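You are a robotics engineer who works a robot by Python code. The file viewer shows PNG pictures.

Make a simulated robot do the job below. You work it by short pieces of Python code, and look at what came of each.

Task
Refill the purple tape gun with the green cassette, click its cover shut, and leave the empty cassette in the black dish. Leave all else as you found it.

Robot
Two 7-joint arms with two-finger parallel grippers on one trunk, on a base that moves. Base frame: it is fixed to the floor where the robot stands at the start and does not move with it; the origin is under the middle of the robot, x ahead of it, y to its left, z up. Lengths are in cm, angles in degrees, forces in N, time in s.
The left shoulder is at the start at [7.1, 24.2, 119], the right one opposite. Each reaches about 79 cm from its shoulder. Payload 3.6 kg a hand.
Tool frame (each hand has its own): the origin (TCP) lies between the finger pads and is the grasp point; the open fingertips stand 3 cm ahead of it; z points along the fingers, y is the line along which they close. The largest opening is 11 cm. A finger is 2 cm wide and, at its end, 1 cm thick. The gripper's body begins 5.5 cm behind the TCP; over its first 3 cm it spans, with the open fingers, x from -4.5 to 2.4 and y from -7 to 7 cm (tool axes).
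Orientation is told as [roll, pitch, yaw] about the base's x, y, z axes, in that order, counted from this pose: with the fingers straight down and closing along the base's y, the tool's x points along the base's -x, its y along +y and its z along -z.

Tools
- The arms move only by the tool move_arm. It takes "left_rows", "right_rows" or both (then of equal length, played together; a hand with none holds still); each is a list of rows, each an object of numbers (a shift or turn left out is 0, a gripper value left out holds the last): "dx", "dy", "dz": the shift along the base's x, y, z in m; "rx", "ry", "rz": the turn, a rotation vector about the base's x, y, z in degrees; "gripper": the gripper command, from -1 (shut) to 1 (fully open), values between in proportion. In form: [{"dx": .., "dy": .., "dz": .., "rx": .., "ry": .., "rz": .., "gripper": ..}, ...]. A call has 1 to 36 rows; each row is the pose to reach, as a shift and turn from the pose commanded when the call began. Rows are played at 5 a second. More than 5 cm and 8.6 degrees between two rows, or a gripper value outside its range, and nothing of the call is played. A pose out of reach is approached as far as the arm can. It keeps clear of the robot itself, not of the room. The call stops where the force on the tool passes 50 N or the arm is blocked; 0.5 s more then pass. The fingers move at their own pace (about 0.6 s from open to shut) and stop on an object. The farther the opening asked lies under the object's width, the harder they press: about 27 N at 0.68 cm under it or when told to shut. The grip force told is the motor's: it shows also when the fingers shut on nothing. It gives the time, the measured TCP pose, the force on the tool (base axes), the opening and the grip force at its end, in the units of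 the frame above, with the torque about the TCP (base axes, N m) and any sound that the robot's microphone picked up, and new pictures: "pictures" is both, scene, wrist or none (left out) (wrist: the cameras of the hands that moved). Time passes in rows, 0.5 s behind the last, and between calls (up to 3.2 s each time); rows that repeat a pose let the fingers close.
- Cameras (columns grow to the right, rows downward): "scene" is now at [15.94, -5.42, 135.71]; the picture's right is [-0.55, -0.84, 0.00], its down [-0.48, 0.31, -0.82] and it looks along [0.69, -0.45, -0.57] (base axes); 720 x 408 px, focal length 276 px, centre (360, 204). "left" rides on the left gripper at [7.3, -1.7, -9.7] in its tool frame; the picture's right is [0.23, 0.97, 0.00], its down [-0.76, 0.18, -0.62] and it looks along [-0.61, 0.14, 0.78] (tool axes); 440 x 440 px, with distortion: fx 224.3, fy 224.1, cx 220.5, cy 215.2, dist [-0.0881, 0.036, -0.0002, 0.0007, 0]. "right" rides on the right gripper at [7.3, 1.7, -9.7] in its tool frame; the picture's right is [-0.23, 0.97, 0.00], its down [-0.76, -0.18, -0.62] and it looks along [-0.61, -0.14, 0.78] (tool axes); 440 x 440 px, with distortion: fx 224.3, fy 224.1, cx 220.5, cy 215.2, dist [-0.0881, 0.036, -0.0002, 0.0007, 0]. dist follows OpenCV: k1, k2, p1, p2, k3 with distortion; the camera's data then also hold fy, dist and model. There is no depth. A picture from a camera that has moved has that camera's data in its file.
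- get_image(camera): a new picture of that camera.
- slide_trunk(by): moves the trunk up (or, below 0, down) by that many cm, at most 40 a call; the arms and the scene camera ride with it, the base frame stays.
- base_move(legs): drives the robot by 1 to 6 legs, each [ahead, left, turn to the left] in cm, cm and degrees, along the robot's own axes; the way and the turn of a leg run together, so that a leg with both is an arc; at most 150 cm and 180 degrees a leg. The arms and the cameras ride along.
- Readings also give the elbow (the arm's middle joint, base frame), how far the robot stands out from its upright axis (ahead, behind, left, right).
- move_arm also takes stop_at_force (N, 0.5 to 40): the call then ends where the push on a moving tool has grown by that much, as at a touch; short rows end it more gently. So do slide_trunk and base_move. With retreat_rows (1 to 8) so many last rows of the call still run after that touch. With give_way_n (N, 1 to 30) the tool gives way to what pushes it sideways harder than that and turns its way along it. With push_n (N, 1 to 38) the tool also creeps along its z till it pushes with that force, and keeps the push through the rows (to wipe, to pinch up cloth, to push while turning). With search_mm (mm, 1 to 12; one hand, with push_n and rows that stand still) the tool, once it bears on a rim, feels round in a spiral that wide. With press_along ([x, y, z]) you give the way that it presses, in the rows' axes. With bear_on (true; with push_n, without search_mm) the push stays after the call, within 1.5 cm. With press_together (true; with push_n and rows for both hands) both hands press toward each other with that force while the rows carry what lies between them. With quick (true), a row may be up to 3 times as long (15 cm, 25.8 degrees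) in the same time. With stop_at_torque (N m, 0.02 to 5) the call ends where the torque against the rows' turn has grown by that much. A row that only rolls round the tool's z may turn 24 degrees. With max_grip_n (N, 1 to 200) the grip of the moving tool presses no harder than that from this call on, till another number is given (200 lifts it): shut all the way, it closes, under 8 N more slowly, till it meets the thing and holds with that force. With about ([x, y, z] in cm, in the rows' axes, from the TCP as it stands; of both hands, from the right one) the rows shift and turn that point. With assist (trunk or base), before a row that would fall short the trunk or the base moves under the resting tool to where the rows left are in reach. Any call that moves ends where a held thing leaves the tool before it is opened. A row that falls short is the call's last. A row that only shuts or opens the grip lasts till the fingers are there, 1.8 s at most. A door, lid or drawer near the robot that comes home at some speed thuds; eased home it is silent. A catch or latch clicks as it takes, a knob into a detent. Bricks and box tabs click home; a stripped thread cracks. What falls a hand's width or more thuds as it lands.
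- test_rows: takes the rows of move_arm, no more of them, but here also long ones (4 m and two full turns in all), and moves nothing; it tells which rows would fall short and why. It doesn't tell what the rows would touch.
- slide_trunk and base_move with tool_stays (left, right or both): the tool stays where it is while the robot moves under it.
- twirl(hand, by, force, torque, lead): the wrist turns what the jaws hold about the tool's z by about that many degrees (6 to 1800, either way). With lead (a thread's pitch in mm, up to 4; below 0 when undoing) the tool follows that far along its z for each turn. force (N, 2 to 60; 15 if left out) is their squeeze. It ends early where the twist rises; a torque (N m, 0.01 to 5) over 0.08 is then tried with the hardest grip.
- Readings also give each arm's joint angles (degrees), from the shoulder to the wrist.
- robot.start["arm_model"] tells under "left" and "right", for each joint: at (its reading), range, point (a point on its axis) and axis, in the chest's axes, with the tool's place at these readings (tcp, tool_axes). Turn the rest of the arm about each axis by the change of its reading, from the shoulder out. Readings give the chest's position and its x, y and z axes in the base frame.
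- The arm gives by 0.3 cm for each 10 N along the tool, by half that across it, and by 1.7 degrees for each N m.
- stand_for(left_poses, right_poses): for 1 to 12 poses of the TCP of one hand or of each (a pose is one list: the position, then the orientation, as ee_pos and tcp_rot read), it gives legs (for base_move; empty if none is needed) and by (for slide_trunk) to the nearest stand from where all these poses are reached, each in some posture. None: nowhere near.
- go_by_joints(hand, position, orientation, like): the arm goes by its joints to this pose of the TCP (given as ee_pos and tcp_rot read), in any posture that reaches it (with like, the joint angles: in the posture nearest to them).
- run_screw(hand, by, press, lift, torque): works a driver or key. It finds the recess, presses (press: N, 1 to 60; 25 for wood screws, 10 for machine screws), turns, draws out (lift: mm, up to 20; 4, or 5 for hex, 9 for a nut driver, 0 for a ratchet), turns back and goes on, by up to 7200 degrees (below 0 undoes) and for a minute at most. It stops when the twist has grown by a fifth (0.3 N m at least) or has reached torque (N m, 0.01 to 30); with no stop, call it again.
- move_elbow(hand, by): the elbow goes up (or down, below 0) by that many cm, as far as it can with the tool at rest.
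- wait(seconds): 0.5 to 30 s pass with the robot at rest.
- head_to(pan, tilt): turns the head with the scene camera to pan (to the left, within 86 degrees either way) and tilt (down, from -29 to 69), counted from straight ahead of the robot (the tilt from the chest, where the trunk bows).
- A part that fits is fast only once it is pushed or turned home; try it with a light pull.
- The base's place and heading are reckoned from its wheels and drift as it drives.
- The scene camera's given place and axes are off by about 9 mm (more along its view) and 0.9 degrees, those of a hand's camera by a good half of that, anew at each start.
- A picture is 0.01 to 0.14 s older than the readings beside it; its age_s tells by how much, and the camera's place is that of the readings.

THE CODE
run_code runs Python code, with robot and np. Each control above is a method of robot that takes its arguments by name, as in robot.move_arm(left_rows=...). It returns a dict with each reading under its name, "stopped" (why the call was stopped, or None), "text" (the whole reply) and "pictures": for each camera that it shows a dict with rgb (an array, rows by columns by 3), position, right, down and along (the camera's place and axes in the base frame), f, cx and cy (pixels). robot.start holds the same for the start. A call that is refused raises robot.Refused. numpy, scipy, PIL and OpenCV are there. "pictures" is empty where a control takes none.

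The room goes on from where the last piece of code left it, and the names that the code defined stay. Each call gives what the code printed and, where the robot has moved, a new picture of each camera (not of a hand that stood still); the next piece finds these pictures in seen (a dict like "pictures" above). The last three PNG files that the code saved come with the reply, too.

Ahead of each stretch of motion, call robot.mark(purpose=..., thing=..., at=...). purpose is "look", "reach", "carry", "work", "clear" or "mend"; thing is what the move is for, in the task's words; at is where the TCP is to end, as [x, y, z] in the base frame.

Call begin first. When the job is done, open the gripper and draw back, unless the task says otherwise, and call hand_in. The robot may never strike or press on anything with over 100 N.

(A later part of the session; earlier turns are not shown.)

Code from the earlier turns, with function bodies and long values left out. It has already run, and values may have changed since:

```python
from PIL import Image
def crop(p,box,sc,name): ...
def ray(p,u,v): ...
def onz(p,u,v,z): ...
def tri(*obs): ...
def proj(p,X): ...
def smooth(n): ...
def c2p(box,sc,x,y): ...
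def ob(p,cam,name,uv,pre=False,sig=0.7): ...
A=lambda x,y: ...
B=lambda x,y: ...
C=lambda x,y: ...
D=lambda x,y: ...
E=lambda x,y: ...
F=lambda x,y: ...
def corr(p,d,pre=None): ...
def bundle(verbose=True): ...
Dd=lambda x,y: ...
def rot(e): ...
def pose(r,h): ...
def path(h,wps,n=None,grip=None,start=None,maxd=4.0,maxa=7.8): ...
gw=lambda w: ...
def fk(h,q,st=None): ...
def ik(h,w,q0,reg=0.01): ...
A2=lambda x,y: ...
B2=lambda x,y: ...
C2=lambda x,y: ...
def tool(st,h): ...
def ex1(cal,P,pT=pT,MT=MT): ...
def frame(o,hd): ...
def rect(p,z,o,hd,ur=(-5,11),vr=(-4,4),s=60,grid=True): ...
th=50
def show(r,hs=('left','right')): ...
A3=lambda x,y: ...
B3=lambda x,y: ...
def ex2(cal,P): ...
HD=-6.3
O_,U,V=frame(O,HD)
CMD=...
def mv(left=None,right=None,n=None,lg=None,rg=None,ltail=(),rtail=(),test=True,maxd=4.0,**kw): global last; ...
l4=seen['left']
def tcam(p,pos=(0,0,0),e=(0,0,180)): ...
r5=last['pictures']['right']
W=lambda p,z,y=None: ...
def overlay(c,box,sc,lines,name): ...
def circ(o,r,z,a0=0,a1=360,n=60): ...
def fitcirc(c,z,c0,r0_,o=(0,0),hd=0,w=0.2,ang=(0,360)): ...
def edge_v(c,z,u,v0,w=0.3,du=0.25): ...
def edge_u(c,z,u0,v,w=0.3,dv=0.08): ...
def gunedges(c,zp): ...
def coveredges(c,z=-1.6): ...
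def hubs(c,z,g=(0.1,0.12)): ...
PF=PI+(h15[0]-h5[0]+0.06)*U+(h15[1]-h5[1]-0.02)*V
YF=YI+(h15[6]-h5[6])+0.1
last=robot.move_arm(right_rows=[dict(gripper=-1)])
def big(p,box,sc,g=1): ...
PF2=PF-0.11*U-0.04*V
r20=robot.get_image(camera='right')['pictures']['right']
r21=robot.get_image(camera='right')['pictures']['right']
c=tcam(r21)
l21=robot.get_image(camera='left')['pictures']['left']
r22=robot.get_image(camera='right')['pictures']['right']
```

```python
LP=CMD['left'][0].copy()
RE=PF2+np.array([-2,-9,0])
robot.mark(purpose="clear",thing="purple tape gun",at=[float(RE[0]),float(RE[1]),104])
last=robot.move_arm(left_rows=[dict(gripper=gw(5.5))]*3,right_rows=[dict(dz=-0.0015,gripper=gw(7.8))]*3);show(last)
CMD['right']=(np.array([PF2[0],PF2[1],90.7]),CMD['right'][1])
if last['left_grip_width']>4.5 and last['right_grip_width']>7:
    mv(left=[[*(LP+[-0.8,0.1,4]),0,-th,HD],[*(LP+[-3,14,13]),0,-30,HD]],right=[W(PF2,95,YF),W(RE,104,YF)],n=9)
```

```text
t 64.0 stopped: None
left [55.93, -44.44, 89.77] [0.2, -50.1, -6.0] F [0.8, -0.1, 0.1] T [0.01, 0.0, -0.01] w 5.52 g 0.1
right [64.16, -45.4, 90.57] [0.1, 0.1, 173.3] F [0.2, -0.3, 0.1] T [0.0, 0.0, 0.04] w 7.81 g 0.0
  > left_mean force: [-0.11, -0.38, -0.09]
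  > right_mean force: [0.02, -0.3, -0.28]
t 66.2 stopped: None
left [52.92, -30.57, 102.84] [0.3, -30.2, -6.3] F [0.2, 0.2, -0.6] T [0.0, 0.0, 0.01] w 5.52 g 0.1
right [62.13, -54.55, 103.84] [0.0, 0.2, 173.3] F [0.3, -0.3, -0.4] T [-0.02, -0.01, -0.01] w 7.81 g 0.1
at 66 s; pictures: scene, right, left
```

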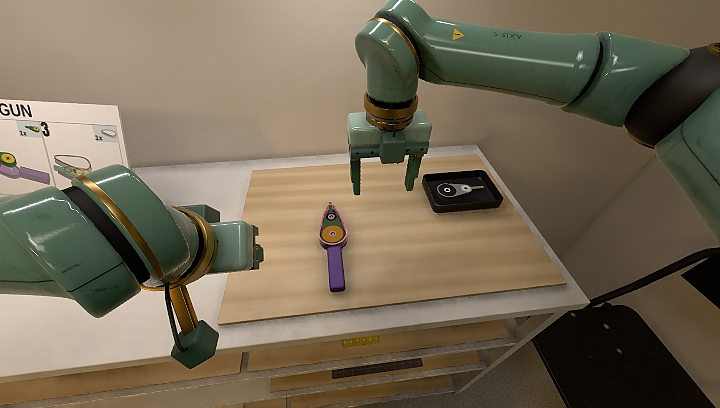

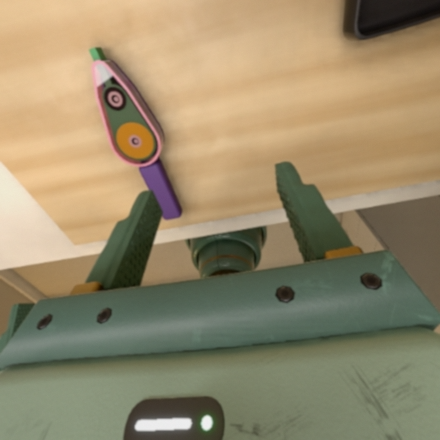

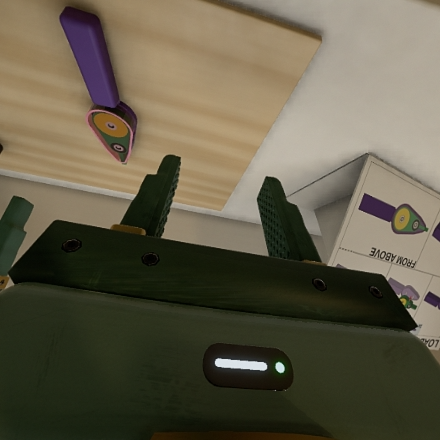

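```python
crop(seen['scene'],(300,160,520,300),6,'a.png')
crop(seen['left'],(60,80,170,180),9,'b.png')
crop(seen['right'],(70,35,200,185),7,'c.png')
```

```text
at 66 s; pictures: a.png, b.png, c.png
```

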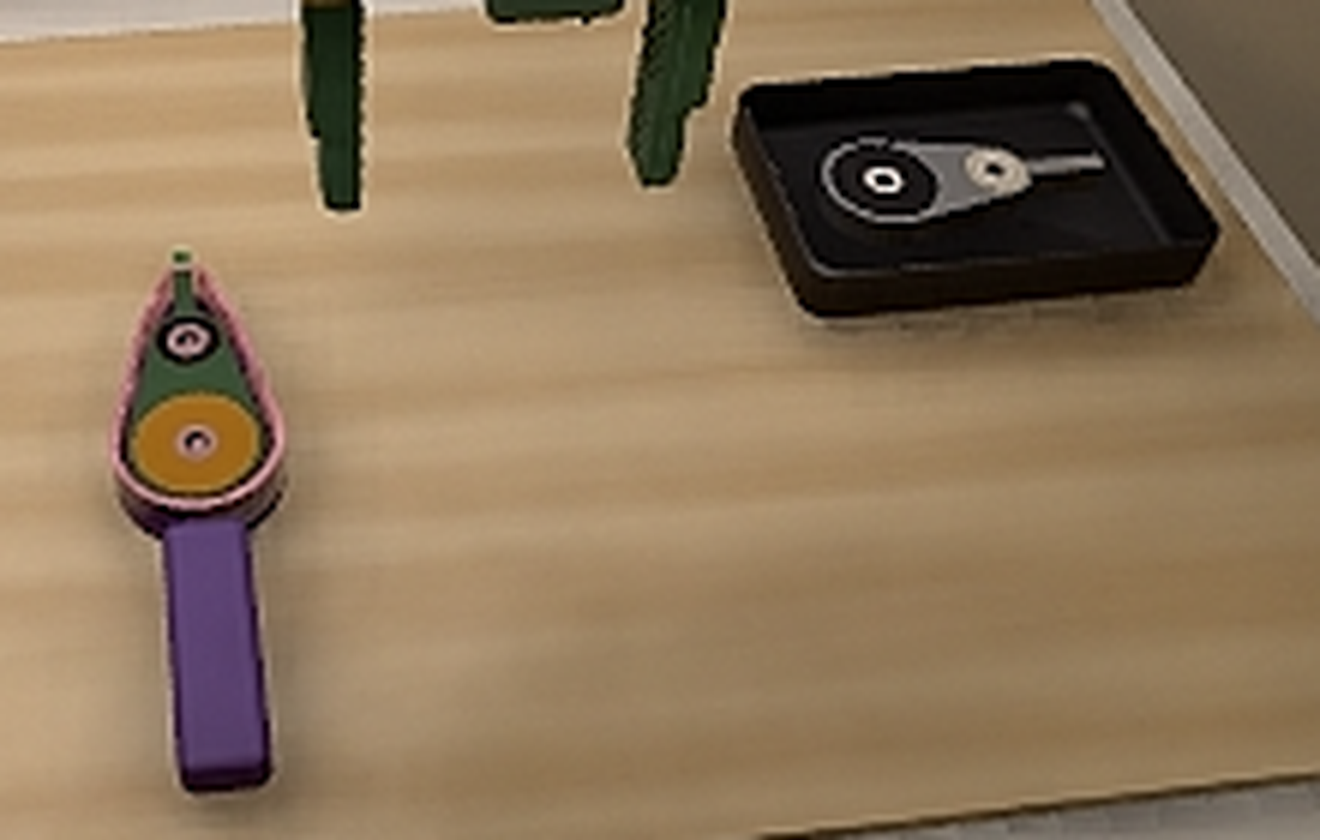

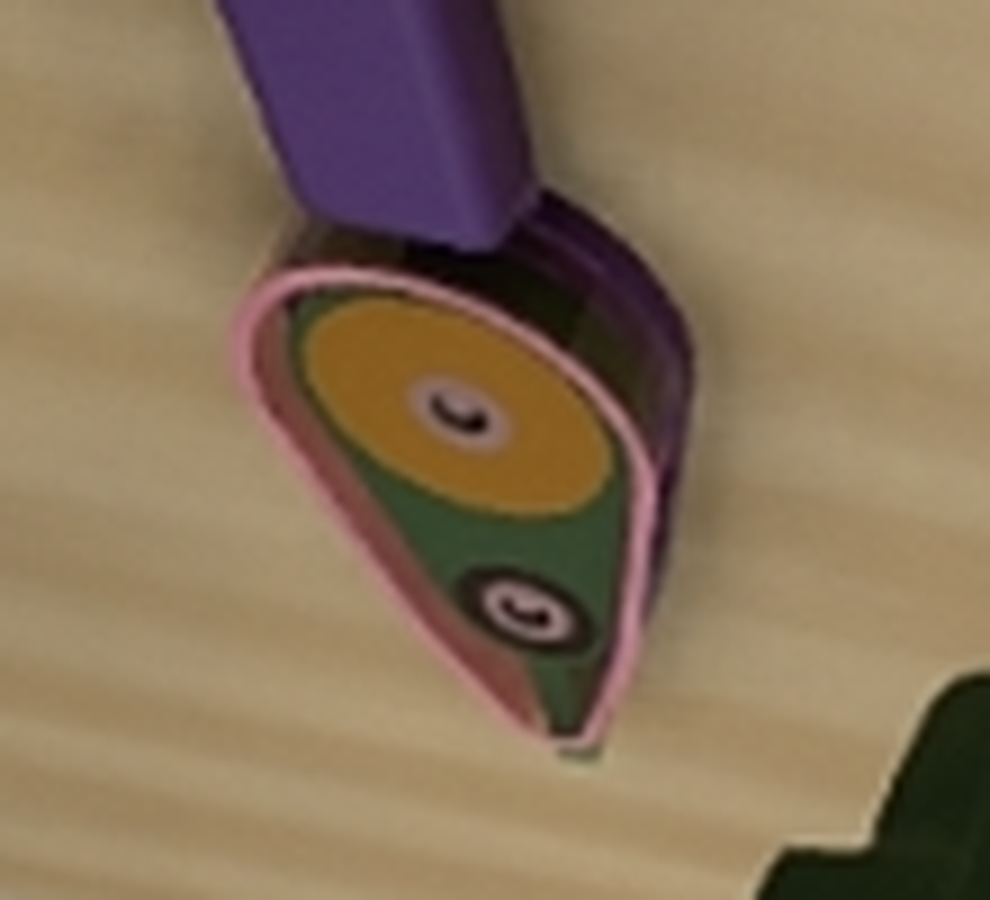

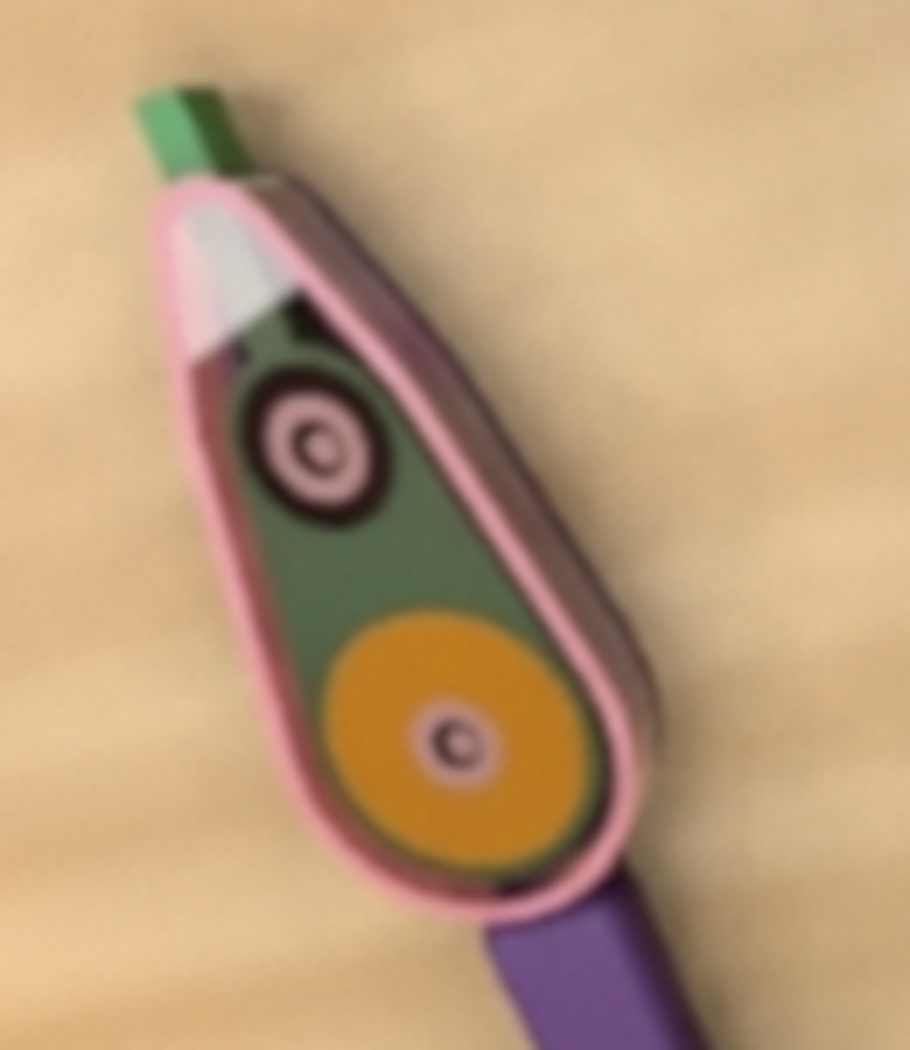

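Request:
hand_in()

```text
Handed in.
```

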